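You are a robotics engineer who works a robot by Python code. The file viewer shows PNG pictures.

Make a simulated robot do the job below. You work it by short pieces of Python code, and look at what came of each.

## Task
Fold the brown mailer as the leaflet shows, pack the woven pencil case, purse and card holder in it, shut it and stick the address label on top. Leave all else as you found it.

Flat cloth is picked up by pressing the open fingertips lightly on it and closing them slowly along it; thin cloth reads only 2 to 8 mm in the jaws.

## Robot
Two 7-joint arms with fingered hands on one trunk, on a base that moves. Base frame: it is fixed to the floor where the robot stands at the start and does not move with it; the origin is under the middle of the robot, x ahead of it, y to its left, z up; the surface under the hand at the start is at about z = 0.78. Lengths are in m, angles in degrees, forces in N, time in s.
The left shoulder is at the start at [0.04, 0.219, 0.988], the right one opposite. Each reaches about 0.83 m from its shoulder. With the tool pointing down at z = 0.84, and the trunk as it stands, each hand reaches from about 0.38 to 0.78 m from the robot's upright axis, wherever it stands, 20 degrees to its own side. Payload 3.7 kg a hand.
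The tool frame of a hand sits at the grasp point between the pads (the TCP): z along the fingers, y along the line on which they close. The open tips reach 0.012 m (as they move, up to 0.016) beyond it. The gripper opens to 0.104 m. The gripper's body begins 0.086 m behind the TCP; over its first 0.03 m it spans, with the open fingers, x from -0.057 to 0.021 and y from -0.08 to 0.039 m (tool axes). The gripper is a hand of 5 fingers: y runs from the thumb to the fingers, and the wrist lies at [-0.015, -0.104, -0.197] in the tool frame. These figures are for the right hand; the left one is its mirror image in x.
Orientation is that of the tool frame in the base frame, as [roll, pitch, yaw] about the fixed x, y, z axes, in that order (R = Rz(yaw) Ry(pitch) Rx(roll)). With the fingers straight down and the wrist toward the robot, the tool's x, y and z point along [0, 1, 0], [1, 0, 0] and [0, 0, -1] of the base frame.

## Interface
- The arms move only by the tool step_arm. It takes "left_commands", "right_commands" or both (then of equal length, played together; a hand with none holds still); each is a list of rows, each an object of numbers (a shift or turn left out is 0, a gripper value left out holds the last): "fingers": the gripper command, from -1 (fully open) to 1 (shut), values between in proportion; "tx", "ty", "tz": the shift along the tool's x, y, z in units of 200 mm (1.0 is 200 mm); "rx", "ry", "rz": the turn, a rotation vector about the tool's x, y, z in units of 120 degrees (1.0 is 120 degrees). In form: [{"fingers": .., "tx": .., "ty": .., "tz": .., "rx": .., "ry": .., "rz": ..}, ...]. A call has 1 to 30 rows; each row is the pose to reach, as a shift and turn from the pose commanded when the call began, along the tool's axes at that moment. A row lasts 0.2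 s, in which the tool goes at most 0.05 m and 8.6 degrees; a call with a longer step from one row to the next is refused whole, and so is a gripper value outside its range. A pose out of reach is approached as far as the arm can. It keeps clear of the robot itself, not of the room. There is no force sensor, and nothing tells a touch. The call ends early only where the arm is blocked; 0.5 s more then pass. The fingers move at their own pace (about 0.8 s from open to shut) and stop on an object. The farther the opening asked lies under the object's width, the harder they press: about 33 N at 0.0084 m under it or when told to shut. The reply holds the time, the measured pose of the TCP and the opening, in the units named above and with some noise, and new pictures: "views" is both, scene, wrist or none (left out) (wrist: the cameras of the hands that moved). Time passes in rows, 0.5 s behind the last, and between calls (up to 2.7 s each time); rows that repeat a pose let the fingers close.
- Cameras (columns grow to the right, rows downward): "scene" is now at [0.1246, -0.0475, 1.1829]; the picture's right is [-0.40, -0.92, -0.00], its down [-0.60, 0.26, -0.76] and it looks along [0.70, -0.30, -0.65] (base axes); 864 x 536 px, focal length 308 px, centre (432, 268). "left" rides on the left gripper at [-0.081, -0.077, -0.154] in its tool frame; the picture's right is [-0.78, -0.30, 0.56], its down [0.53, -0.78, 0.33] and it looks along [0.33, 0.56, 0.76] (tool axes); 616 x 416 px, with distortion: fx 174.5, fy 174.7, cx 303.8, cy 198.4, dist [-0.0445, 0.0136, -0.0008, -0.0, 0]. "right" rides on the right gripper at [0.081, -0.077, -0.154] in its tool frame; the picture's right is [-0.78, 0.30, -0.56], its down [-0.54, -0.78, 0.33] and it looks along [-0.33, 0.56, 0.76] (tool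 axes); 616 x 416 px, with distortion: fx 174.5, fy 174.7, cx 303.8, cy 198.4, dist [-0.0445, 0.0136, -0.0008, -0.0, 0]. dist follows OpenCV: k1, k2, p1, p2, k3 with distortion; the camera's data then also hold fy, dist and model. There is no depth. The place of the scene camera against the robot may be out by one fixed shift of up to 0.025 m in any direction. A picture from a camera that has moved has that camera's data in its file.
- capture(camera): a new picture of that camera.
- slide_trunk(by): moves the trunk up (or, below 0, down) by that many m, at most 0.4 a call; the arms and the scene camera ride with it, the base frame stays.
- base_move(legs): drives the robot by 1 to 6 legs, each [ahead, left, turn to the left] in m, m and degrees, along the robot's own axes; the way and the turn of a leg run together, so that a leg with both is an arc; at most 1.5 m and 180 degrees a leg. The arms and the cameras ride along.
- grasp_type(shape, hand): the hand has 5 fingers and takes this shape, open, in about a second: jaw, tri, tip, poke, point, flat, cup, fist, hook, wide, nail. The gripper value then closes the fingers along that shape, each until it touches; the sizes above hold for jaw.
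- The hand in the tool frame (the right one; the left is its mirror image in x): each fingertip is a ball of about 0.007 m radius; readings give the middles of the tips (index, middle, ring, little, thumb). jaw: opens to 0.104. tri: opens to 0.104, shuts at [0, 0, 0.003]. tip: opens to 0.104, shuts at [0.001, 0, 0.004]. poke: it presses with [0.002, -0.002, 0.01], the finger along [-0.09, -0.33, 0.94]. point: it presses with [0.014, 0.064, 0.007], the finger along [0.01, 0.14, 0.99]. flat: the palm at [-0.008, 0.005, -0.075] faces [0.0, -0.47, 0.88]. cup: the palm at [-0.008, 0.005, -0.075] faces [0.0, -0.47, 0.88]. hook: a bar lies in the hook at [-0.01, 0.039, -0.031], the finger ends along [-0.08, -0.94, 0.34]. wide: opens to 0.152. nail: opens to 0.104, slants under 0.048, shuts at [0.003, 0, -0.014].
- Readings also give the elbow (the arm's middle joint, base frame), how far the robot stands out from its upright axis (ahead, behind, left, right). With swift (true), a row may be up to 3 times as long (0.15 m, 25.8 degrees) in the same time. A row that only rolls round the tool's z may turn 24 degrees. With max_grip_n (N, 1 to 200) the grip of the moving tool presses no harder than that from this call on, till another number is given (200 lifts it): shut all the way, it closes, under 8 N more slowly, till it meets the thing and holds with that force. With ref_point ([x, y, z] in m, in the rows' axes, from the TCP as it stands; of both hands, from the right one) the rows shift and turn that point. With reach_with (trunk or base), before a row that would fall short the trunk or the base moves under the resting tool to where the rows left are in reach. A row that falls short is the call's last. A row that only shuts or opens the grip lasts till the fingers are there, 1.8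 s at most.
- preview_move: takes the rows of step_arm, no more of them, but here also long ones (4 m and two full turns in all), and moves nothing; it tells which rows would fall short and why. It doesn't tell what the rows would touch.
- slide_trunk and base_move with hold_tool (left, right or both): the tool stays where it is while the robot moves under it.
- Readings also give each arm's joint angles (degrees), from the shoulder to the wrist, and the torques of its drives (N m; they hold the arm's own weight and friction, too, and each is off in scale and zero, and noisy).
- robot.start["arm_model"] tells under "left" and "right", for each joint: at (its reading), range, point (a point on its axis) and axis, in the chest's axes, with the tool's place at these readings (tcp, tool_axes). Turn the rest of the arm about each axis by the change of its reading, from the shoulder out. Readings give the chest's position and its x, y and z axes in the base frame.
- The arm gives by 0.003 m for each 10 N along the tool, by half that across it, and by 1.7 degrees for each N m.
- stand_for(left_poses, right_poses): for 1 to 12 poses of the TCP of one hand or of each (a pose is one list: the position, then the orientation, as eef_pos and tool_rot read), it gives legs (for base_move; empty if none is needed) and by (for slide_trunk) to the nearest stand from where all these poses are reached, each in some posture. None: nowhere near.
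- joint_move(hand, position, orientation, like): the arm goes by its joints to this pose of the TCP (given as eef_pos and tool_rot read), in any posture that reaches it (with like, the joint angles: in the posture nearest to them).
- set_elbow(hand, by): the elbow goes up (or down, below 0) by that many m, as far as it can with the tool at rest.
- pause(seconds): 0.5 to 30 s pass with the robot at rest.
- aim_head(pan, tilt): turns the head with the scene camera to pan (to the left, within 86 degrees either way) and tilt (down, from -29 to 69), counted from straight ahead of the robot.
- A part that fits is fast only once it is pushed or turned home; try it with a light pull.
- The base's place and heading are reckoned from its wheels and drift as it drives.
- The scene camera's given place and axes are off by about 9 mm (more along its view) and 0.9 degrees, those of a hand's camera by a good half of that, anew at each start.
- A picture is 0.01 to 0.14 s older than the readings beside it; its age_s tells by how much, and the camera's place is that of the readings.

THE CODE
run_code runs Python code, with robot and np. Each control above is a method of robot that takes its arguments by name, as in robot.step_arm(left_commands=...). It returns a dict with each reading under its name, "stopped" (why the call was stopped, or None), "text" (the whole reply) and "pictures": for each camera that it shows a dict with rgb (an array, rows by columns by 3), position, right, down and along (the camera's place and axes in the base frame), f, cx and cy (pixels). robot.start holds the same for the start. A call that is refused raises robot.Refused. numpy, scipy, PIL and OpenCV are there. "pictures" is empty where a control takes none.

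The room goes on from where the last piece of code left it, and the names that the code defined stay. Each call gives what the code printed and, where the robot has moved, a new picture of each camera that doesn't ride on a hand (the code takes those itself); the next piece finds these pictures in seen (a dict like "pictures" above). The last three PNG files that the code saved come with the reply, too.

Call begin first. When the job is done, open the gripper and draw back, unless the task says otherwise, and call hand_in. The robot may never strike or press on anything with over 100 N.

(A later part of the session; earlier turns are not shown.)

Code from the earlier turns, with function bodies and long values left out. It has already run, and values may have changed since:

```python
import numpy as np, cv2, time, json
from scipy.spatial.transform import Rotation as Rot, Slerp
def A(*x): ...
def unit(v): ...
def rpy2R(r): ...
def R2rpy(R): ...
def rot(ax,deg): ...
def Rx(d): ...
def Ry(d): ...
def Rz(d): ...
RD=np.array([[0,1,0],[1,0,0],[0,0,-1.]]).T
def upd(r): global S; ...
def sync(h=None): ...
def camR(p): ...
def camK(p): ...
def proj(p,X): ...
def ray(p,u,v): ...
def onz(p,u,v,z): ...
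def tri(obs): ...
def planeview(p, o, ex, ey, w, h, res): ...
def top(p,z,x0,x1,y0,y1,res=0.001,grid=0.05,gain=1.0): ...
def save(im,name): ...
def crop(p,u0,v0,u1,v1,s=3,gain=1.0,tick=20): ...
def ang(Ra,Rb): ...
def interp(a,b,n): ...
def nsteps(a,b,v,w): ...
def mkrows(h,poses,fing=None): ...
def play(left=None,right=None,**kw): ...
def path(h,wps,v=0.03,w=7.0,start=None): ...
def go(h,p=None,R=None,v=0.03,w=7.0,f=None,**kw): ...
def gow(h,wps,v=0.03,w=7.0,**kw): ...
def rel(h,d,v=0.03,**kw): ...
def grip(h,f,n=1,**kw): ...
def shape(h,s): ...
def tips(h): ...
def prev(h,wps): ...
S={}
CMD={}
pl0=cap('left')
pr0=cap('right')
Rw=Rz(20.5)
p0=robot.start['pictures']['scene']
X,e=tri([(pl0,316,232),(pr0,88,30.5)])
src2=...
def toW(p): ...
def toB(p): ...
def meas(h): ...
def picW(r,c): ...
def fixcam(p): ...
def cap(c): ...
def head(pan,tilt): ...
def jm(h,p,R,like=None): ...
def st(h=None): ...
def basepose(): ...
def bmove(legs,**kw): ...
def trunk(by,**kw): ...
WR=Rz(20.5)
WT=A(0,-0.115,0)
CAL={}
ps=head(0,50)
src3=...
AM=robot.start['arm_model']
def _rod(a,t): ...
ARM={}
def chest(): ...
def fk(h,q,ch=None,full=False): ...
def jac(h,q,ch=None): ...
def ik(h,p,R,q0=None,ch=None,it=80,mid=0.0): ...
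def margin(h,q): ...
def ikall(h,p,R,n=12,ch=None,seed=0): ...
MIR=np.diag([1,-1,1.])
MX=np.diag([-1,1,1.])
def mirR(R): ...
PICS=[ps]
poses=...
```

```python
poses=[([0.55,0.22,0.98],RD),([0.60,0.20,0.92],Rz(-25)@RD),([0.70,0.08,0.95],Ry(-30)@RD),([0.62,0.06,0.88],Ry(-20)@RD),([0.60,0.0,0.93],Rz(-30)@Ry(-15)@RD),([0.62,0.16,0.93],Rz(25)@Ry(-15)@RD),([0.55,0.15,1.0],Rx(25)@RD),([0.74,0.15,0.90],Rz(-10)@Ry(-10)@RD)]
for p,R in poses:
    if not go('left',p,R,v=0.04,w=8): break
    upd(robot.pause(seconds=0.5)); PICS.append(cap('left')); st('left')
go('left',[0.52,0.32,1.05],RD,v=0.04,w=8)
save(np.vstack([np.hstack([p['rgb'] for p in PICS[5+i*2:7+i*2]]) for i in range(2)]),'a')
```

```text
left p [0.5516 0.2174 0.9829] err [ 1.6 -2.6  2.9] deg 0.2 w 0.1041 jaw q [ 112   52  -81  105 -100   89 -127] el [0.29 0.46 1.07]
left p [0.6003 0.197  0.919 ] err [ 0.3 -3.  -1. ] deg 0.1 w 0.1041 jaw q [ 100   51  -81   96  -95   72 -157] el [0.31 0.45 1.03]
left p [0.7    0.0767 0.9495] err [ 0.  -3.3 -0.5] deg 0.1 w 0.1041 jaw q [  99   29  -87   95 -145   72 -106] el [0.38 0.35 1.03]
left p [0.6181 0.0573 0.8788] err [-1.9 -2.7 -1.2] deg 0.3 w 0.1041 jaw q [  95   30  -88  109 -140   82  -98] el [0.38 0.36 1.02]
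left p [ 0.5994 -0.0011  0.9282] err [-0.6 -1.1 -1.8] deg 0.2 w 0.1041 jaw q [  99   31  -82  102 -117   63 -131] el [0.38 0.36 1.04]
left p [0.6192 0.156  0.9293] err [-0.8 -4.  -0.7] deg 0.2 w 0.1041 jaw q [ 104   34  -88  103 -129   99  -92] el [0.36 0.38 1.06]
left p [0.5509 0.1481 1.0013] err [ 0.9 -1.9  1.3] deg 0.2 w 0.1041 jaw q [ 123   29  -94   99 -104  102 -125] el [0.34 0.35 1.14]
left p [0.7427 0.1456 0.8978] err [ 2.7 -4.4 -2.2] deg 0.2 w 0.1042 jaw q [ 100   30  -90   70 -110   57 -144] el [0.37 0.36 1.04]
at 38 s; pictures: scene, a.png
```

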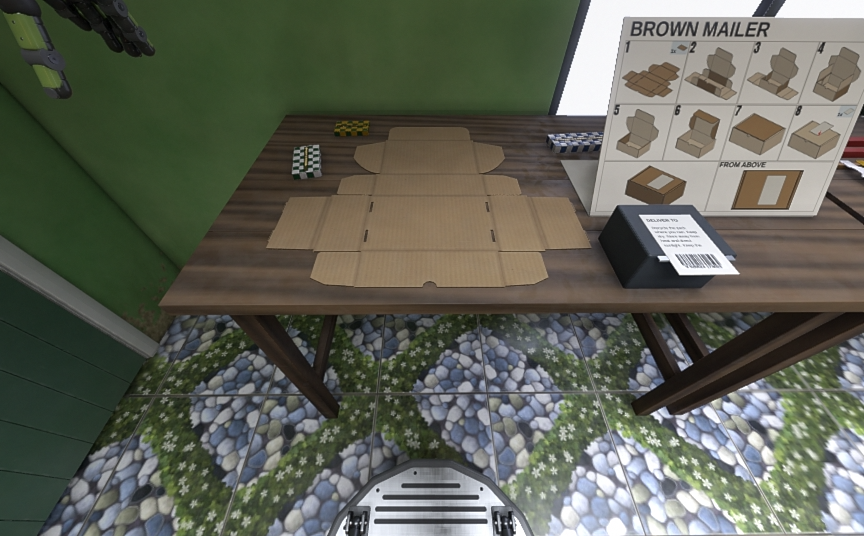

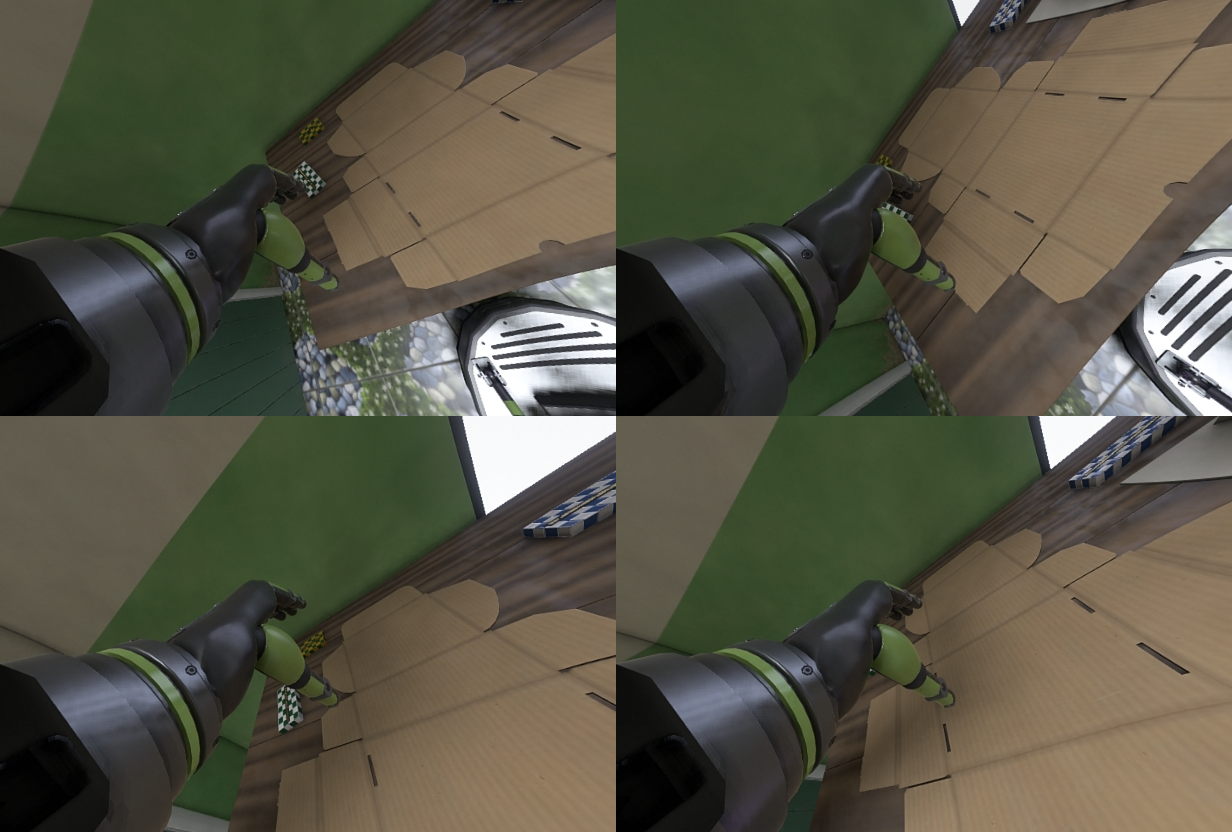

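```python
sync()
gow('right',[([0.45,-0.30,1.08],RD)],v=0.04,w=8); sync('right')
posesR=[([0.52,-0.18,0.98],RD),([0.56,-0.16,0.92],Rz(25)@RD),([0.68,-0.03,0.95],Ry(-25)@RD),([0.62,-0.06,0.88],Ry(-20)@RD),([0.60,0.0,0.93],Rz(30)@Ry(-15)@RD),([0.60,-0.12,0.93],Rz(-20)@Ry(-15)@RD),([0.55,-0.10,1.0],Rx(-25)@RD),([0.72,-0.08,0.90],Rz(15)@Ry(-10)@RD)]
for p,R in posesR:
    if not go('right',p,R,v=0.04,w=8): break
    upd(robot.pause(seconds=0.5)); PICS.append(cap('right')); st('right')
go('right',[0.47,-0.24,1.02],RD,v=0.04,w=8)
import pickle; pickle.dump(PICS,open('pics.pkl','wb'))
save(np.vstack([np.hstack([p['rgb'] for p in PICS[13+i*2:15+i*2]]) for i in range(2)]),'a')
```

```text
right p [ 0.5199 -0.183   0.9788] err [-0.1 -3.  -1.2] deg 0.1 w 0.1034 jaw q [-28 140  49 112 100 -61  62] el [ 0.22 -0.42  1.2 ]
right p [ 0.5597 -0.1632  0.9191] err [-0.3 -3.2 -0.9] deg 0.5 w 0.1034 jaw q [-43 137  52 106 101 -47  33] el [ 0.26 -0.43  1.16]
right p [ 0.6305 -0.0837  0.9372] err [-49.5 -53.7 -12.8] deg 13.7 w 0.1034 jaw q [-66 147  80 102  62 -64  67] el [ 0.34 -0.38  1.1 ]
right p [ 0.5675 -0.1281  0.8783] err [-52.5 -68.1  -1.7] deg 13.8 w 0.1034 jaw q [-56 139  62 117  63 -57  77] el [ 0.3  -0.42  1.12]
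right p [ 0.5475 -0.0716  0.9295] err [-52.5 -71.6  -0.5] deg 14.2 w 0.1034 jaw q [-56 140  70 105 100 -46  28] el [ 0.3  -0.41  1.13]
right p [ 0.5662 -0.19    0.9329] err [-33.8 -70.    2.9] deg 13.8 w 0.1034 jaw q [-44 142  57 111  78 -70  80] el [ 0.28 -0.41  1.17]
right p [ 0.5295 -0.1763  1.0025] err [-20.5 -76.3   2.5] deg 10.9 w 0.1034 jaw q [ -57  147   88  100   83 -101   44] el [ 0.32 -0.38  1.14]
right p [ 0.667  -0.1357  0.8885] err [-53.  -55.7 -11.5] deg 10.6 w 0.1035 jaw q [-67 146  71  82  93 -51  29] el [ 0.34 -0.38  1.09]
at 59 s; pictures: scene, a.png
```

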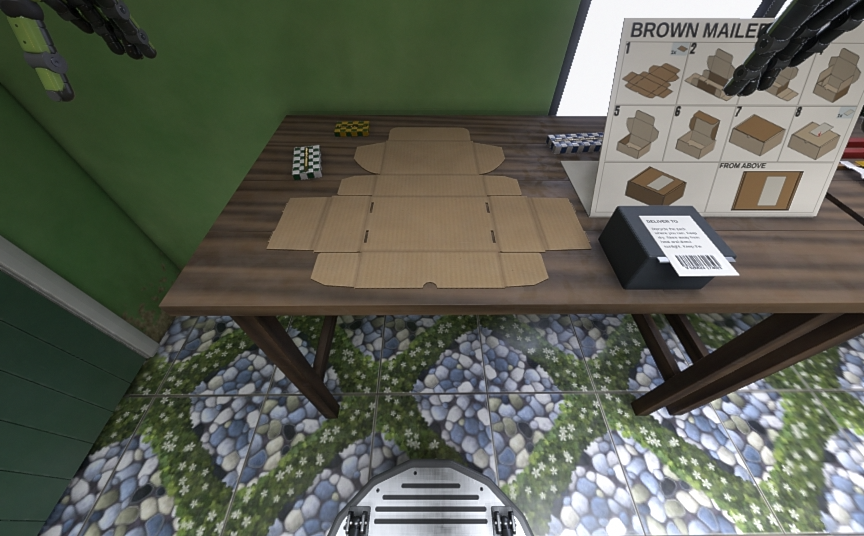

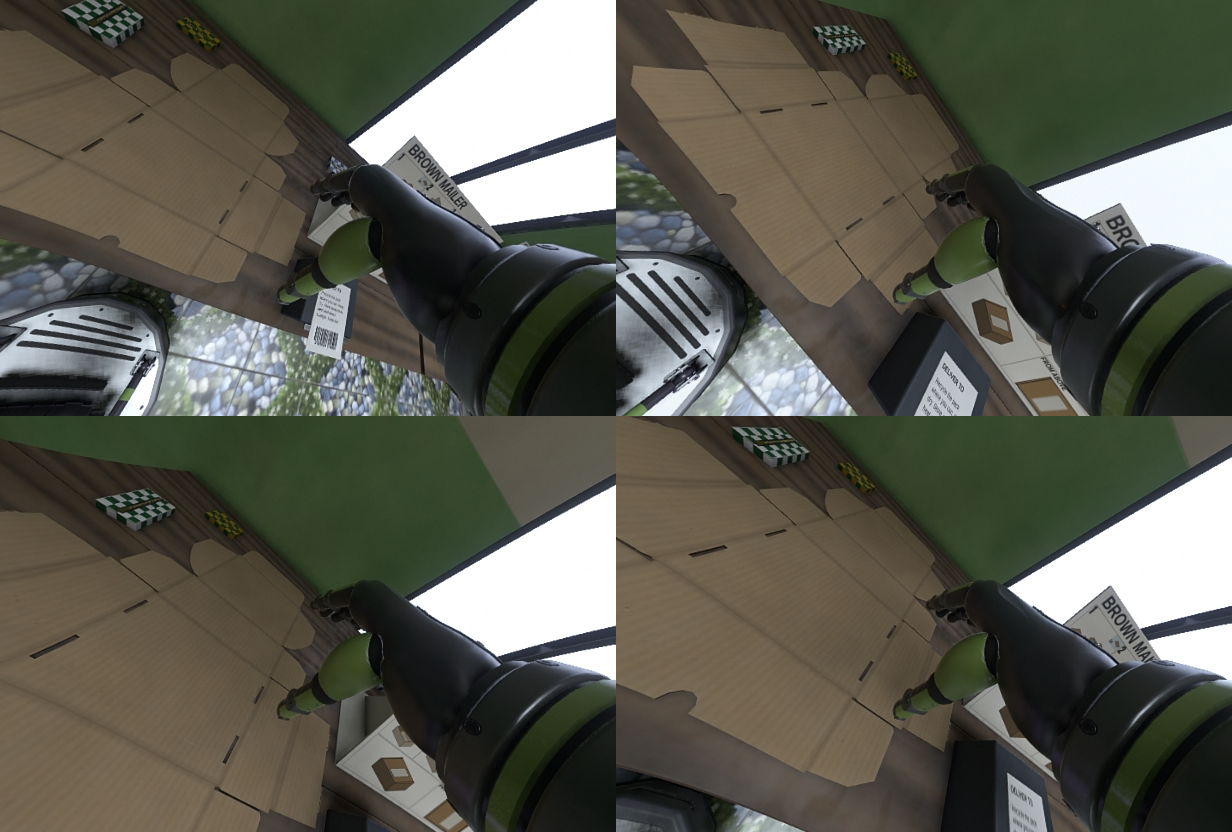

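```python
print(S['text'][:300]); print('...',S['text'][-300:]); st(); sync()
print(prev('right',[([0.80,0.1,0.95],Ry(-25)@RD)]))
def jpath(h,q0,q1,n=8):
    for k in range(n+1):
        q=A(q0)+(A(q1)-A(q0))*k/n; p,R,P,_=fk(h,q,full=True); print(np.round(p,2),'el',np.round(P[3],2),'wr',np.round(P[5],2))
qa,ep,er,P=ik('right',A(0.33,-0.52,1.08),RD); print(qa,ep,er)
qb,ep,er,P=ik('right',A(0.40,-0.42,1.08),RD,[111,70,81,106,100,-90,127]); print(qb,ep,er)
jpath('right',qa,qb)
```

```text
t: 58.9
left_eef_pos: [0.6425, 0.2239, 1.0468]
left_tool_rot: [-180.0, -0.2, 69.5]
left_grip_width: 0.1042
left_shape: jaw
left_fingertips: [[-0.0053, 0.0578, 0.0027], [0.0116, 0.0588, 0.0044], [0.0281, 0.0602, 0.0005], [0.0427, 0.0576, -0.0188], [0.0, -0.0585, 0.0014]]
left_joint angles: [123.3, 62
... -100.0]
trunk travel left (down, up): [-0.225, 0.246]
robot x, y, heading: [0.0876, 0.0849, -21.3]
stands out: [0.545, 0.428, 0.56, 0.568]
chest position: [0.0889, 0.0876, 0.9889]
chest axes: [[0.9336, -0.3582, -0.0008], [0.3582, 0.9336, -0.0001], [0.0008, -0.0002, 1.0]]
head pan, tilt: [-0.1, 50.1]
left p [0.5234 0.3197 1.0468] err [ 1.1 -0.1 -2.2] deg 0.1 w 0.1042 jaw q [ 123   63  -83   98  -92   94 -144] el [0.23 0.49 1.08]
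right p [ 0.4524 -0.3207  1.0465] err [-17.6 -80.7  26.5] deg 10.6 w 0.1035 jaw q [-29 116  66 103 107 -91  30] el [ 0.17 -0.5   1.12]
right hand would fall short: row 1 (row 1: joint 1, 2 at its end (1 is at the shoulder); short by 0.296 m and 18.0 degrees; no clear posture reaches the last pose from here; it does with the base 0.1 m ahead and 0.0 to the left; it does with the tool turned by [11.0, -27.0, 9.0] degrees about the base axes; with reach_with the robot looks for a place from which the rows are in reach)
right fingertips at the last pose, as now bent (base frame): [[0.881, -0.092, 0.971], [0.877, -0.109, 0.971], [0.869, -0.124, 0.975], [0.854, -0.134, 0.991], [0.779, -0.061, 0.923]]
[ -64.       87.8544  127.055    95.8063   93.8197 -113.        4.506 ] 0.007285439942891857 2.8333141193035694
[ -38.7049  100.1182   93.248   102.4402   96.7446 -106.1377   23.3418] 0.00011825603568681329 0.03068555591964138
[ 0.33 -0.52  1.07] el [ 0.09 -0.54  1.  ] wr [ 0.22 -0.54  1.27]
[ 0.34 -0.51  1.07] el [ 0.09 -0.54  1.01] wr [ 0.23 -0.53  1.27]
[ 0.36 -0.49  1.07] el [ 0.1  -0.54  1.01] wr [ 0.24 -0.51  1.27]
[ 0.37 -0.48  1.07] el [ 0.11 -0.54  1.02] wr [ 0.25 -0.5   1.27]
[ 0.37 -0.47  1.08] el [ 0.12 -0.53  1.02] wr [ 0.26 -0.49  1.27]
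[ 0.38 -0.46  1.08] el [ 0.12 -0.53  1.03] wr [ 0.27 -0.48  1.27]
[ 0.39 -0.44  1.08] el [ 0.13 -0.53  1.04] wr [ 0.28 -0.46  1.27]
[ 0.39 -0.43  1.08] el [ 0.13 -0.53  1.04] wr [ 0.29 -0.45  1.28]
[ 0.4  -0.42  1.08] el [ 0.13 -0.53  1.05] wr [ 0.3  -0.43  1.28]
at 59 s; pictures: scene
```

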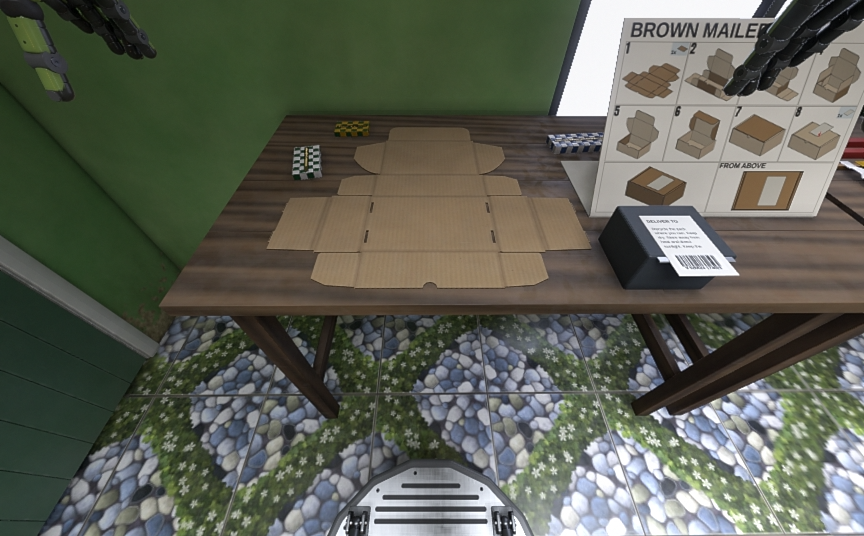

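```python
from scipy.optimize import least_squares
def gray(im): return cv2.cvtColor(im,cv2.COLOR_RGB2GRAY).astype(np.float32)
def matchplane(ref,pics,z,box,res,maxn,half,srch,mask=None,thr=0.8):
    x0,x1,y0,y1=box
    G=gray(top(ref,z,*box,res,0)); Gs=cv2.GaussianBlur(G,(0,0),1.0)
    pts=cv2.goodFeaturesToTrack(Gs,maxn,0.02,half,mask=mask,blockSize=7).reshape(-1,2)
    obs=[]; X=[]
    Ts=[cv2.GaussianBlur(gray(top(p,z,*box,res,0)),(0,0),1.0) for p in pics]
    for c,r in pts.astype(int):
        if min(c,r)<half+srch or c>=G.shape[1]-half-srch or r>=G.shape[0]-half-srch: continue
        t=Gs[r-half:r+half+1,c-half:c+half+1]; o=[]
        for i,(p,T) in enumerate(zip(pics,Ts)):
            w=T[r-half-srch:r+half+srch+1,c-half-srch:c+half+srch+1]
            m=cv2.matchTemplate(w,t,cv2.TM_CCOEFF_NORMED); _,mx,_,(a,b)=cv2.minMaxLoc(m)
            if mx<thr or min(a,b)==0 or max(a,b)==2*srch: continue
            da=0.5*(m[b,a-1]-m[b,a+1])/(m[b,a-1]-2*mx+m[b,a+1]); db=0.5*(m[b-1,a]-m[b+1,a])/(m[b-1,a]-2*mx+m[b+1,a])
            P=A(x1-(r+b+db-srch)*res,y1-(c+a+da-srch)*res,z); uv=proj(p,P)[0]
            if 5<uv[0]<p['rgb'].shape[1]-5 and 5<uv[1]<p['rgb'].shape[0]-5: o.append((i,uv))
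        if len(o)>=4:
            obs+=[(len(X),i,uv) for i,uv in o]; X.append([x1-r*res,y1-c*res])
    return A(X),obs
def calib(srchT,srchF):
    global CAL,ZT
    box=(0.38,1.06,-0.36,0.36); mask=np.zeros((680,720),np.uint8); mask[70:620,70:650]=255; mask[:140,:250]=0; mask[:330,:150]=0
    XT,oT=matchplane(PICS[0],PICS,ZT,box,0.001,90,12,srchT,mask,0.85)
    XF,oF=matchplane(PICS[0],PICS,0.0,(0.15,0.75,-0.7,0.8),0.003,80,12,srchF,None,0.7)
    X0=np.vstack([XT,XF]); nT=len(XT); obs=oT+[(j+nT,i,uv) for j,i,uv in oF]
    byp={}
    for j,i,uv in obs: byp.setdefault(i,[]).append((j,*uv))
    byp={i:A(v) for i,v in byp.items()}
    def f(x):
        CAL['left']=x[:6];CAL['right']=x[6:12];CAL['scene']=x[12:21]
        X=np.c_[x[22:].reshape(-1,2),np.r_[np.full(nT,x[21]),np.zeros(len(XF))]]; out=[]
        for i,v in byp.items(): out.append((proj(fixcam(PICS[i]),X[v[:,0].astype(int)])-v[:,1:]).ravel())
        out.append(x[:21]/np.r_[[0.005]*3,[0.008]*3,[0.005]*3,[0.008]*3,[0.008]*3,[0.015]*3,[0.015]*3])
        return np.concatenate(out)
    x0=np.r_[CAL.get('left',np.zeros(6)),CAL.get('right',np.zeros(6)),CAL.get('scene',np.zeros(9)),ZT,X0.ravel()]
    s=least_squares(f,x0,loss='cauchy',f_scale=0.8,x_scale=0.01,max_nfev=30); e=f(s.x); ZT=s.x[21]
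    print(nT,len(XF),len(oT),len(oF),'med',np.median(np.abs(e)),'ZT',ZT); print(CAL)
    k=0
    for i,v in sorted(byp.items()):
        X=np.c_[s.x[22:].reshape(-1,2),np.r_[np.full(nT,ZT),np.zeros(len(XF))]]
        d=proj(PICS[i],X[v[:,0].astype(int)])-v[:,1:]; print((i,len(v),round(float(np.median(np.linalg.norm(d,axis=1))),2)),end='')
    print()
ZT=0.785; CAL={}
calib(30,25); calib(8,6)
save(top(PICS[0],ZT,0.35,1.05,-0.6,0.45,0.001),'t1')
```

```text
89 37 1307 201 med 0.19049577073138835 ZT 0.78145404179789
{'left': array([-0.0052,  0.0043, -0.0111,  0.0119, -0.0016,  0.0008]), 'right': array([-0.0016,  0.0005,  0.006 , -0.0027, -0.0022,  0.0031]), 'scene': array([ 0.0013,  0.0064, -0.0045,  0.0072,  0.0049, -0.0049,  0.0041,  0.0023, -0.0139])}
(0, 126, 0.18)(1, 100, 0.22)(2, 125, 0.21)(3, 122, 0.23)(4, 119, 0.19)(5, 68, 0.34)(6, 66, 0.29)(7, 35, 0.79)(8, 51, 0.64)(9, 75, 0.34)(10, 34, 0.97)(11, 42, 0.65)(12, 31, 0.74)(13, 82, 0.28)(14, 75, 0.53)(15, 50, 0.35)(16, 61, 0.3)(17, 76, 0.33)(18, 61, 0.5)(19, 59, 0.38)(20, 50, 0.41)
90 55 1301 271 med 0.1669902471173259 ZT 0.7814058470764562
{'left': array([-0.0052,  0.0043, -0.0113,  0.0115, -0.0016,  0.0009]), 'right': array([-0.0017,  0.0002,  0.0061, -0.0033, -0.0022,  0.0027]), 'scene': array([ 0.0013,  0.0067, -0.0044,  0.0072,  0.0047, -0.0051,  0.004 ,  0.0022, -0.0136])}
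(0, 145, 0.13)(1, 108, 0.2)(2, 141, 0.19)(3, 135, 0.19)(4, 129, 0.18)(5, 74, 0.33)(6, 63, 0.23)(7, 37, 0.72)(8, 47, 0.63)(9, 65, 0.35)(10, 38, 0.91)(11, 58, 0.65)(12, 34, 0.65)(13, 81, 0.26)(14, 76, 0.57)(15, 53, 0.37)(16, 57, 0.25)(17, 79, 0.3)(18, 52, 0.48)(19, 56, 0.37)(20, 44, 0.34)
at 59 s; pictures: t1.png
```

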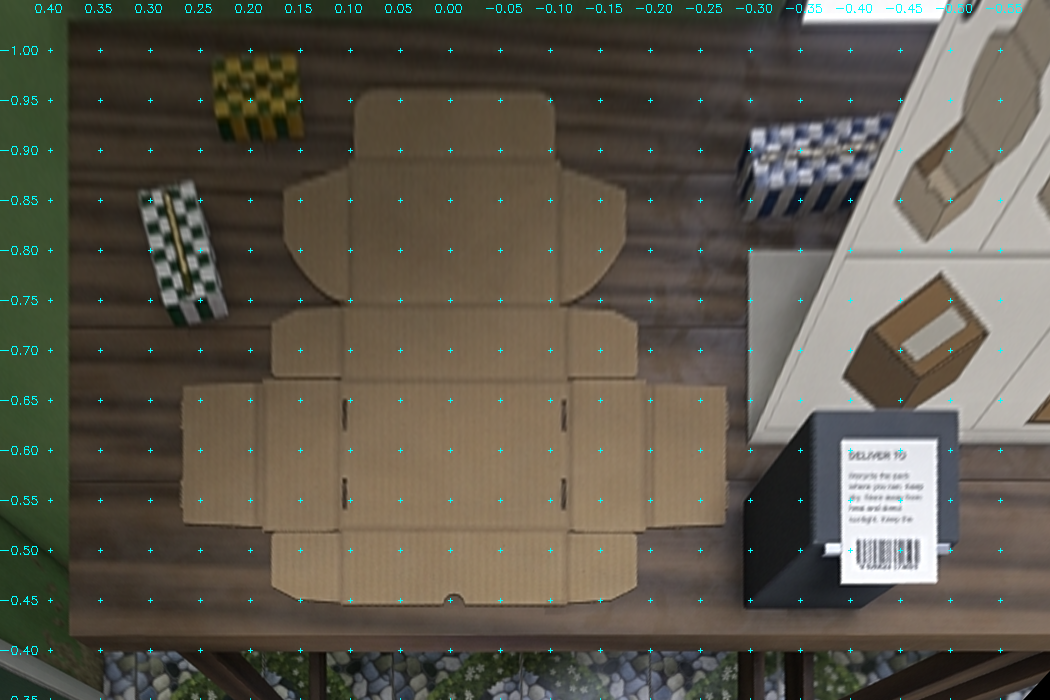

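```python
pickle.dump((PICS,CAL),open('pics.pkl','wb'))
for p in PICS: fixcam(p)
save(top(PICS[6],ZT,0.43,0.78,-0.30,0.05,0.0004,gain=1.3,grid=0.02),'t1')
save(top(PICS[19],ZT,0.43,0.78,-0.05,0.30,0.0004,gain=1.4,grid=0.02),'t2')
save(top(PICS[12],ZT,0.66,0.98,-0.22,0.22,0.0005,gain=1.4,grid=0.02),'t3')
```

```text
at 59 s; pictures: t1.png, t2.png, t3.png
```

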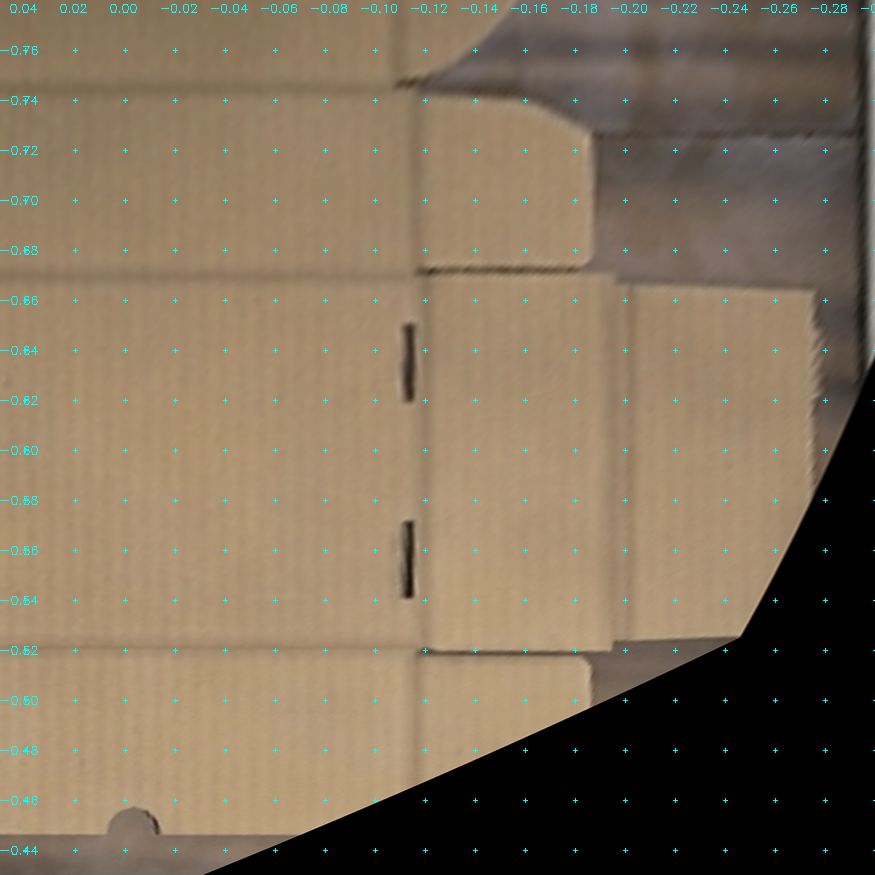

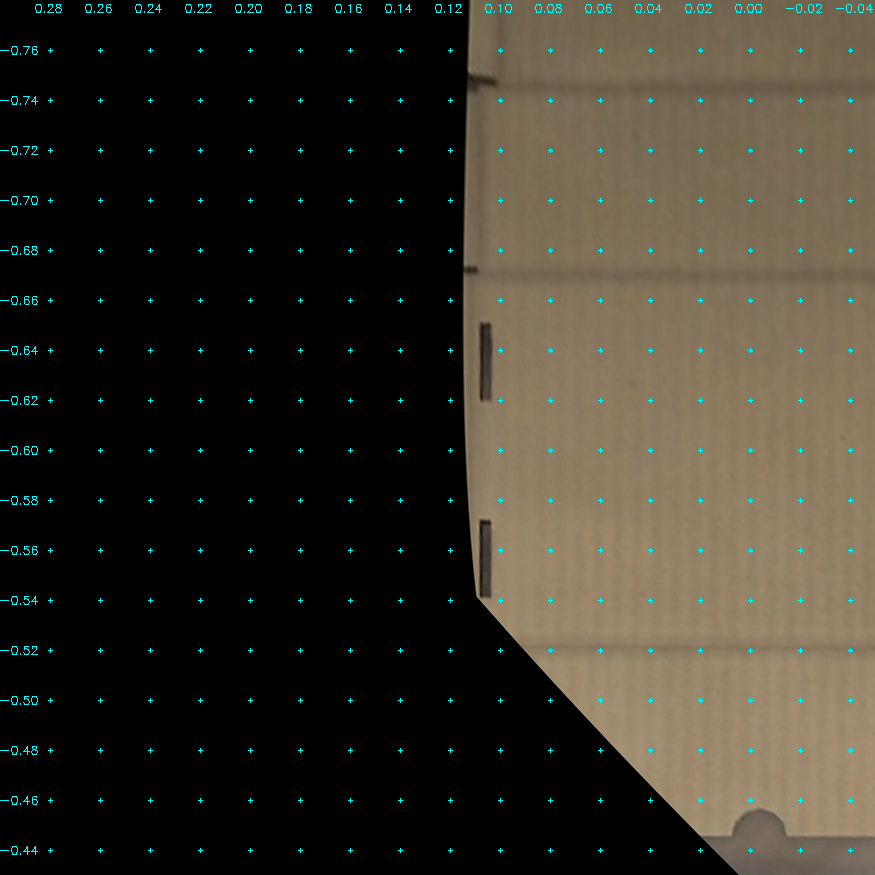

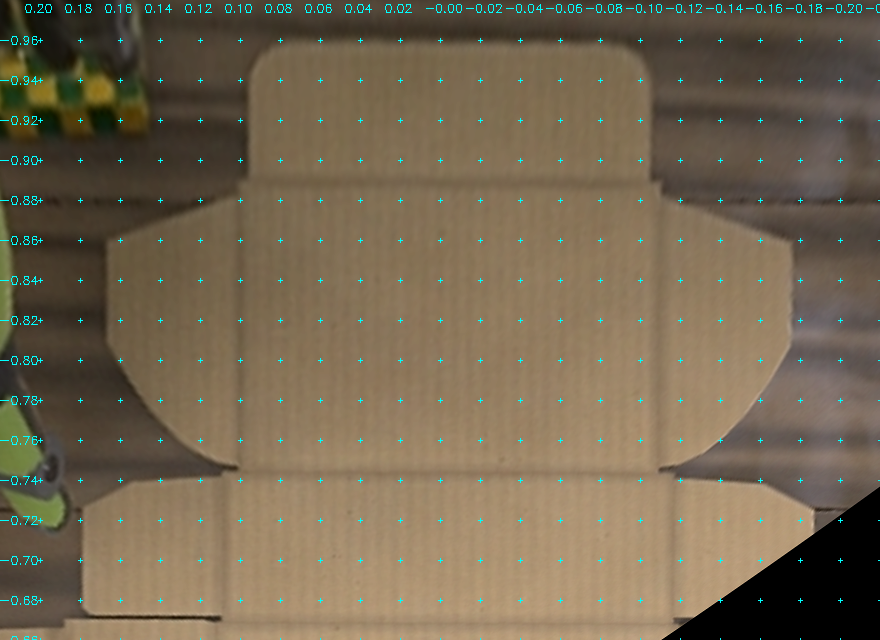

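```python
src4=r'''
def extra(r): return [l for l in r['text'].split('\n') if l.split(':')[0] not in r and not l.startswith('at ')]
def play(left=None,right=None,tol=0.02,**kw):
    n=max(len(left or []),len(right or [])); i=0; r=None
    P={}
    for h,L in(('left',left),('right',right)):
        if L: P[h]=list(L)+[L[-1]]*(n-len(L))
    while i<n:
        m=min(30,n-i)
        for h in P:
            for j in range(m):
                q=P[h][i+j]
                if j>0 and (np.abs(CMD[h][1].T@(q[0]-CMD[h][0])).max()>0.6 or ang(CMD[h][1],q[1])>170): m=j;break
        args={h+'_commands':mkrows(h,P[h][i:i+m]) for h in P}
        r=upd(robot.step_arm(**args,**kw)); ex=extra(r)
        bad=[h for h in P if np.linalg.norm(meas(h)[0]-P[h][i+m-1][0])>tol or ang(meas(h)[1],P[h][i+m-1][1])>7]
        if ex: print('NOTE',ex)
        if r['stopped'] or bad or any('short' in l for l in ex):
            print('STOPPED:',r['stopped'],bad,'chunk',i,[(h,P[h][i+m-1][0],meas(h)[0]) for h in P])
            for h in P: sync(h)
            raise RuntimeError('move fell short')
        for h in P: CMD[h]=(A(P[h][i+m-1][0]),P[h][i+m-1][1])
        i+=m
    return True
def fine(h,p=None,R=None,**kw):
    # free air only: go, then take out the remaining offset
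    p=CMD[h][0] if p is None else A(p); R=CMD[h][1] if R is None else R
    go(h,p,R,**kw); sync(h); go(h,p,R)
def qcheck(h,wps,v=0.03,w=7,q0=None,verbose=True,start=None,ch=None):
    q=A(S[h+'_joint angles'] if q0 is None else q0); cur=start or CMD[h]; worst=0
    for wp in wps:
        seg=path(h,[wp[:2]],v,w,start=cur); mm=999; ee=0
        for s in seg:
            q,ep,er,P=ik(h,s[0],s[1],q,ch,it=40,mid=0.2); mm=min(mm,margin(h,q)); ee=max(ee,ep+er*0.003)
        cur=seg[-1]; worst=max(worst,ee)
        if verbose: print(h[0],np.round(cur[0],3),'q',np.round(q).astype(int),'marg %d err %.3f'%(mm,ee),'el',np.round(P[3],2),'wr',np.round(P[5],2))
    return worst,q
'''
open('lib4.py','w').write(src4); exec(src4)
bmove([[-0.30,0,0]])
tp=A(0.22,-0.32,1.05)
q,ep,er,P=ik('right',tp,RD,S['left_joint angles']); print(q,ep,er)
jm('right',tp,RD,like=q); print(extra(S)); st()
```

```text
base [-0.2493  0.0019  0.    ] -0.8999999999999972
[ 123.0232   61.8268  -82.9661   97.8741  -90.9507   93.4872 -144.5244] 0.00010995769480922859 0.009413261033230012
[]
left p [0.2256 0.3193 1.0479] err [ 1.1 -1.9  0.1] deg 0.1 w 0.1042 jaw q [ 124   63  -84   98  -91   94 -144] el [-0.07  0.49  1.08]
right p [ 0.22   -0.3196  1.0492] err [-0.   0.4 -0.8] deg 0.3 w 0.1035 jaw q [ 121   61  -79   98  -92   95 -144] el [-0.07 -0.49  1.08]
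at 67 s; pictures: scene
```

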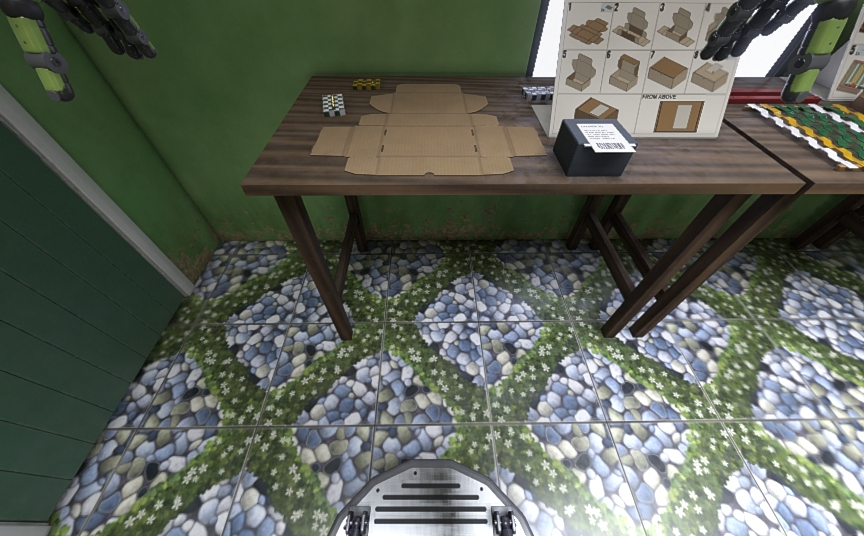

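```python
for h,s in(('right',-1),('left',1)):
    tp=A(0.20,0.32*s,1.03)
    q,ep,er,P=ik(h,tp,RD,[120,60,-80,100,88,-93,36]); print(q,ep,er)
    jm(h,tp,RD,like=q)
st()
wp=[([0.17,-0.15,1.08],Rz(45)@RD),([0.16,-0.0,1.10],Rz(90)@RD)]
qcheck('right',wp)
```

```text
[119.837   65.7437 -79.914  104.8783  88.4543 -93.8531  38.3911] 8.680373637813888e-06 0.0035715327726141117
[120.511   66.8981 -79.852  105.8723  88.2889 -95.0164  39.0941] 1.7603471884579833e-05 0.0057478930373941195
left p [0.2006 0.3195 1.0294] err [ 0.6 -0.5 -0.6] deg 0.2 w 0.1042 jaw q [118  67 -76 106  88 -96  38] el [-0.08  0.5   1.06]
right p [ 0.1997 -0.3206  1.0302] err [-0.3 -0.6  0.2] deg 0.2 w 0.1035 jaw q [116  65 -75 105  87 -96  38] el [-0.08 -0.5   1.06]
r [ 0.17 -0.15  1.08] q [120  48 -73  99 110 -88  15] marg 22 err 0.000 el [-0.02 -0.44  1.11] wr [ 0.11 -0.23  1.28]
r [0.16 0.   1.1 ] q [113  19 -63  76 120 -92 -18] marg 22 err 0.000 el [ 0.07 -0.31  1.12] wr [ 0.18 -0.1   1.3 ]
at 79 s; pictures: scene
```

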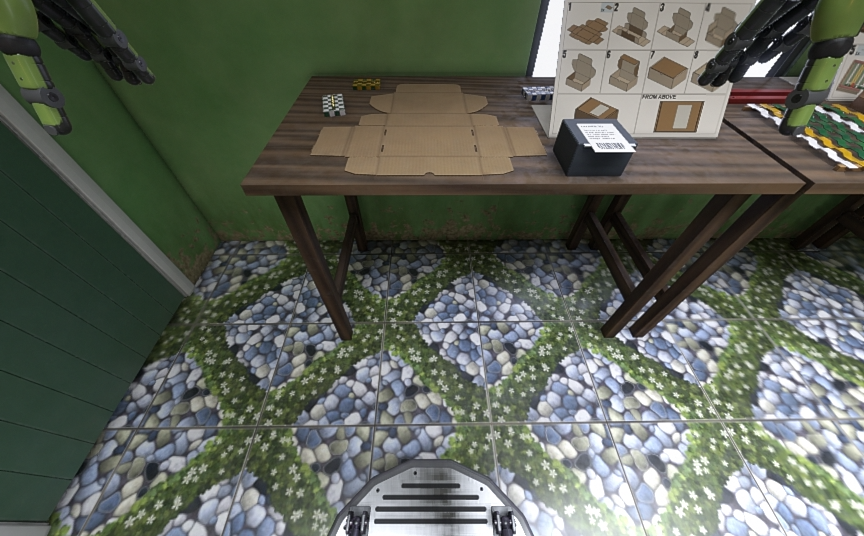

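```python
gow('right',wp,v=0.04,w=8); st('right')
head(0,8)
def toolview(p,h,x=0.0,res=0.0007,y0=-0.11,y1=0.125,z0=-0.16,z1=0.03,gain=1.8,lab=''):
    o,R,T=p['hands'][h]
    im=planeview(p,o+R@A(x,y1,z0),-R[:,1],R[:,2],y1-y0,z1-z0,res); im=np.clip(im*gain,0,255).astype(np.uint8)
    for y in np.arange(-0.1,y1,0.02):
        for z in np.arange(-0.14,z1,0.02):
            cv2.circle(im,(int((y1-y)/res),int((z-z0)/res)),2 if abs(y)<1e-6 or abs(z)<1e-6 else 1,(0,255,255),-1)
    for t in T: cv2.circle(im,(int((y1-t[1])/res),int((t[2]-z0)/res)),2,(255,0,0),-1)
    cv2.putText(im,lab,(5,15),0,0.5,(255,255,0),1)
    return im
HV={}; ims=[]
for s,f in(('jaw',-1),('jaw',0),('jaw',1),('wide',-1),('tip',1),('nail',-1),('nail',0.3),('nail',1),('poke',None),('point',None),('flat',None),('hook',-1)):
    if s!=S['right_shape']: shape('right',s)
    if f is not None: grip('right',f)
    p=cap('scene'); HV[(s,f)]=p; ims.append(toolview(p,'right',lab='%s %s'%(s,f))); print(s,f,S['right_grip_width'],S['right_fingertips'])
save(np.vstack([np.hstack(ims[i*4:i*4+4]) for i in range(3)]),'a')
```

```text
right p [ 0.1611 -0.0019  1.0977] err [ 1.1 -1.9 -2.3] deg 0.2 w 0.1035 jaw q [112  19 -62  76 120 -93 -18] el [ 0.07 -0.31  1.11]
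jaw -1 0.1035 [[0.0055, 0.0574, 0.0027], [-0.0109, 0.0599, 0.0045], [-0.027, 0.0596, -0.0002], [-0.0432, 0.0565, -0.0189], [0.0001, -0.0586, 0.0021]]
jaw 0 0.0497 [[0.0065, 0.0315, 0.0044], [-0.0106, 0.0327, 0.004], [-0.0273, 0.0345, 0.0001], [-0.0433, 0.0344, -0.0119], [0.0005, -0.0322, 0.0032]]
jaw 1 0.0001 [[0.006, 0.0043, 0.0052], [-0.0104, 0.0031, 0.0041], [-0.0272, 0.0044, 0.0008], [-0.0431, 0.0051, -0.012], [0.0001, -0.0052, 0.0023]]
wide -1 0.1518 [[0.0064, 0.0828, -0.0146], [-0.0111, 0.0829, -0.0122], [-0.0268, 0.0827, -0.0166], [-0.0452, 0.0767, -0.0375], [0.0002, -0.0835, -0.0148]]
tip 1 0.0627 [[0.0003, 0.0537, 0.0041], [-0.009, -0.004, -0.0467], [-0.0256, -0.0077, -0.0551], [-0.0353, -0.0076, -0.062], [-0.0006, -0.0202, 0.0026]]
nail -1 0.1041 [[0.0001, 0.0578, 0.0012], [-0.009, -0.004, -0.0467], [-0.0256, -0.0077, -0.0551], [-0.0353, -0.0076, -0.062], [0.0006, -0.0605, 0.0016]]
nail 0.3 0.0362 [[0.0013, 0.0249, -0.0137], [-0.009, -0.004, -0.0467], [-0.0256, -0.0077, -0.0551], [-0.0353, -0.0076, -0.062], [0.0007, -0.0261, -0.016]]
nail 1 0.0 [[0.0038, 0.0045, -0.0128], [-0.009, -0.004, -0.0467], [-0.0256, -0.0077, -0.0551], [-0.0353, -0.0076, -0.062], [0.0028, -0.0069, -0.0146]]
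poke None 0.0 [[0.0009, 0.0066, 0.0046], [-0.0092, -0.0033, -0.0413], [-0.025, -0.007, -0.0518], [-0.0379, -0.0073, -0.0566], [0.0119, 0.0012, -0.038]]
point None 0.0 [[0.0144, 0.0648, -0.0006], [-0.0088, -0.008, -0.0522], [-0.0257, -0.0104, -0.057], [-0.0375, -0.01, -0.061], [0.0192, 0.0326, -0.0269]]
flat None 0.0 [[0.0124, 0.0939, -0.0215], [-0.0107, 0.0983, -0.0121], [-0.0324, 0.0892, -0.0154], [-0.0551, 0.0664, -0.0273], [0.043, 0.0554, -0.0474]]
hook -1 0.0401 [[0.0077, 0.0336, -0.0158], [-0.011, 0.037, -0.01], [-0.0276, 0.0308, -0.0154], [-0.0468, 0.021, -0.0298], [0.0503, 0.0496, -0.0421]]
at 106 s; pictures: scene, a.png
```

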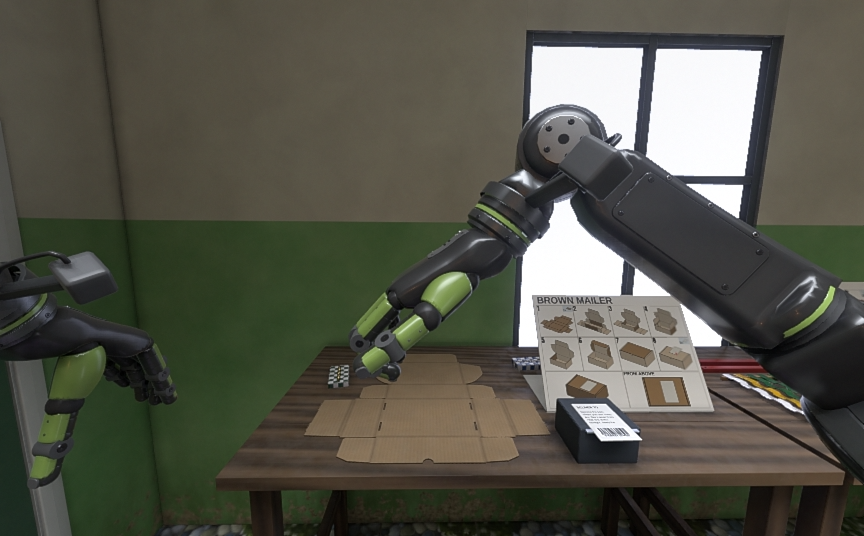

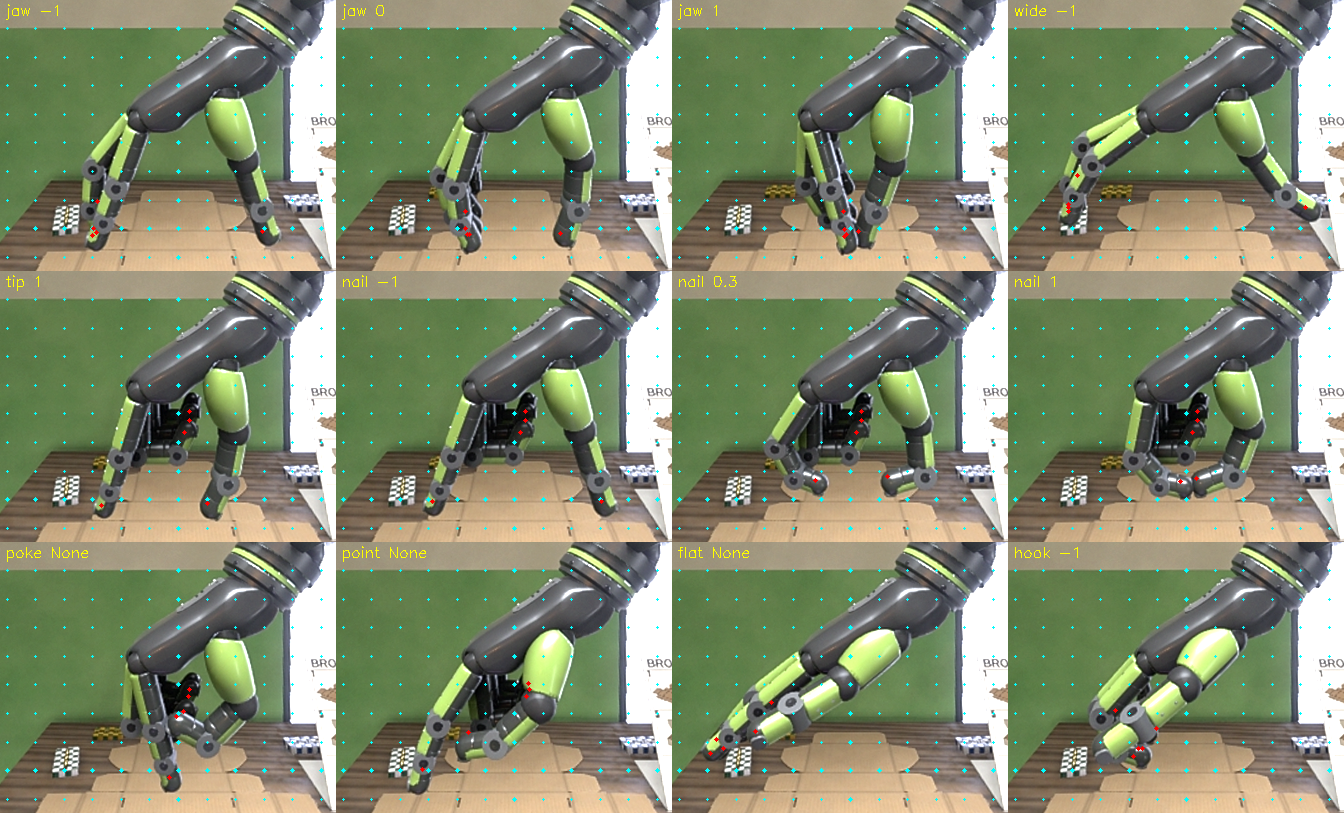

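```python
src5=r'''
def reloc(apply=True,tilt=50,srch=14):
    global WR,WT
    p=head(0,tilt); box=(0.15,0.95,-0.8,0.9); res=0.003; half=14
    x0,x1,y0,y1=box
    G=cv2.GaussianBlur(gray(top(PICS[0],0,*box,res,0)),(0,0),1); T=cv2.GaussianBlur(gray(top(p,0,*box,res,0)),(0,0),1)
    a_,b_=[],[]
    for r in range(half+srch,G.shape[0]-half-srch,12):
        for c in range(half+srch,G.shape[1]-half-srch,12):
            P0=A(x1-r*res,y1-c*res,0)
            if P0[0]>0.68 or (P0[0]<0.42 and abs(P0[1])<0.33): continue
            t=G[r-half:r+half+1,c-half:c+half+1]
            if t.std()<12: continue
            m=cv2.matchTemplate(T[r-half-srch:r+half+srch+1,c-half-srch:c+half+srch+1],t,cv2.TM_CCOEFF_NORMED); _,mx,_,(a,b)=cv2.minMaxLoc(m)
            if mx<0.85 or min(a,b)==0 or max(a,b)==2*srch: continue
            da=0.5*(m[b,a-1]-m[b,a+1])/(m[b,a-1]-2*mx+m[b,a+1]); db=0.5*(m[b-1,a]-m[b+1,a])/(m[b-1,a]-2*mx+m[b+1,a])
            a_.append([x1-(r+b+db-srch)*res,y1-(c+a+da-srch)*res,0]); b_.append(P0)
    a_,b_=A(a_),A(b_)
    if len(a_)<15: print('reloc: too few',len(a_)); return p
    s=least_squares(lambda x:((a_@Rz(x[2]).T+A(x[0],x[1],0)-b_)[:,:2]).ravel(),[0,0,0.],loss='cauchy',f_scale=0.002)
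    print('reloc',len(a_),s.x,'med',np.median(np.abs(s.fun)).round(4))
    if apply:
        Q=Rz(s.x[2]); t=A(s.x[0],s.x[1],0); WR=Q@WR; WT=Q@WT+t
        for h in CMD: CMD[h]=(Q@CMD[h][0]+t,Q@CMD[h][1])
        p=cap('scene')
    return p
# ---- blank model; flat coordinates about the base's centre
hw,hl,H=0.074,0.1163,0.0755
PAN={}
def _add(n,par,a,b,poly): PAN[n]=dict(par=par,a=None if a is None else A(*a,0),ax=None if a is None else unit(A(*b,0)-A(*a,0)),poly=np.c_[A(poly),np.zeros(len(poly))])
_add('base',None,None,None,[(-hw,-hl),(hw,-hl),(hw,hl),(-hw,hl)])
e=0.1128
_add('F','base',(-hw,0),(-hw,1),[(-hw,-e),(-hw,e),(-hw-H,e),(-hw-H,0.01),(-hw-H+0.011,0),(-hw-H,-0.01),(-hw-H,-e)])
_add('B','base',(hw,0),(hw,-1),[(hw,-e),(hw,e),(hw+H,e),(hw+H,-e)])
_add('lid','B',(hw+H,0),(hw+H,-1),[(hw+H,-0.105),(hw+H,0.105),(0.2935,0.105),(0.2935,-0.105)])
_add('T','lid',(0.2935,0),(0.2935,-1),[(0.2935,-0.1005),(0.2935,0.1005),(0.349,0.1005),(0.359,0.096),(0.3635,0.086),(0.3635,-0.086),(0.359,-0.096),(0.349,-0.1005)])
for s,n in((1,'L'),(-1,'R')):
    for g,w in((-1,'F'),(1,'B')):
        _add('e'+w+n,w,(0,s*e),(s,s*e),[(g*0.0775,s*e),(g*0.0775,s*0.1828),(g*0.131,s*0.1828),(g*0.1435,s*0.158),(g*0.1465,s*e)])
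    _add('s'+n,'base',(0,s*hl),(s,s*hl),[(-0.0755,s*hl),(0.0755,s*hl),(0.0755,s*0.1913),(-0.0755,s*0.1913)])
    _add('p'+n,'s'+n,(0,s*0.1913),(s,s*0.1913),[(-0.0715,s*0.1913),(0.0715,s*0.1913),(0.0715,s*0.1988),(-0.0715,s*0.1988)])
    _add('i'+n,'p'+n,(0,s*0.1988),(s,s*0.1988),[(-0.0715,s*0.1988),(0.0715,s*0.1988),(0.0685,s*0.2723),(-0.0685,s*0.2723)])
    _add('l'+n,'lid',(0,s*0.105),(s,s*0.105),[(0.151,s*0.105),(0.156,s*0.123),(0.17,s*0.141),(0.19,s*0.158),(0.213,s*0.171),(0.2645,s*0.171),(0.2875,s*0.105)])
def panT(n,B):
    d=PAN[n]
    if d['par'] is None: return A(B['x'],B['y'],B.get('z',0.7806)),Rz(B['yaw'])@Ry(B.get('pitch',0))@Rx(B.get('roll',0))
    t,R=panT(d['par'],B); Q=rot(d['ax'],B.get(n,0)); return t+R@(d['a']-Q@d['a']),R@Q
def panP(n,pt,B=None):
    t,R=panT(n,B or BX); pt=A(pt)
    if pt.shape[-1]==2: pt=np.r_[pt,0]
    return t+pt@R.T
def overlay(p,B=None,box=None,s=2,gain=1.3,names=None,tick=20):
    B=B or BX
    if box is None:
        uv=np.vstack([proj(p,panP(n,PAN[n]['poly'],B)) for n in PAN]); uv=uv[uv[:,0]>-5e3]; Hh,Ww=p['rgb'].shape[:2]
        box=(max(0,int(uv[:,0].min())-25),max(0,int(uv[:,1].min())-25),min(Ww,int(uv[:,0].max())+25),min(Hh,int(uv[:,1].max())+25))
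    im=crop(p,*box,s,gain,tick)
    for n in (PAN if names is None else names):
        P=panP(n,PAN[n]['poly'],B)
        for a,b in zip(P,np.roll(P,-1,0)):
            k=max(2,int(np.linalg.norm(b-a)/0.005)); uv=(proj(p,a+(b-a)*np.linspace(0,1,k)[:,None])-A(box[:2])+0.5)*s-0.5
            for u,v in uv:
                if 0<=u<im.shape[1] and 0<=v<im.shape[0]: cv2.circle(im,(int(round(u)),int(round(v))),1 if s>2.4 else 0,(255,0,0),-1)
    return im
def fitpts(obs,keys,B=None):
    # obs: (picture, panel, flat point, u, v)
    B=dict(B or BX); sc=A([0.001 if k in('x','y','z') else 1 for k in keys])
    def f(x):
        B.update(dict(zip(keys,x*sc))); return np.concatenate([proj(p,panP(n,pt,B))[0]-A(u,v) for p,n,pt,u,v in obs])
    s=least_squares(f,A([B.get(k,0) for k in keys])/sc); e=f(s.x); print({k:round(B[k],4) for k in keys},np.round(e,1)); return B
'''
open('lib5.py','w').write(src5); exec(src5)
BX=dict(x=0.5955,y=-0.0037,yaw=0.0)
shape('right','jaw'); grip('right',-1)
gow('right',[([0.17,-0.15,1.08],Rz(45)@RD),([0.18,-0.22,1.03],Rz(20)@RD)],v=0.04,w=8)
go('left',[0.20,0.25,1.03],Rz(-20)@RD)
bmove([[0.30,0,0]])
p=reloc(); st()
save(overlay(p,s=3),'a')
```

```text
base [ 0.053  -0.0061  0.    ] -0.8000000000000023
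reloc 426 [ 0.0011  0.0023 -0.2224] med 0.0001
left p [0.5022 0.2422 1.0312] err [-1.5 -0.8  2. ] deg 0.0 w 0.1042 jaw q [114  61 -72 106  95 -91  29] el [0.26 0.49 1.06]
right p [ 0.4799 -0.2254  1.0308] err [-0.6 -2.   0.9] deg 0.0 w 0.0967 jaw q [116  58 -73 110  96 -91  35] el [ 0.25 -0.48  1.07]
at 116 s; pictures: scene, a.png
```

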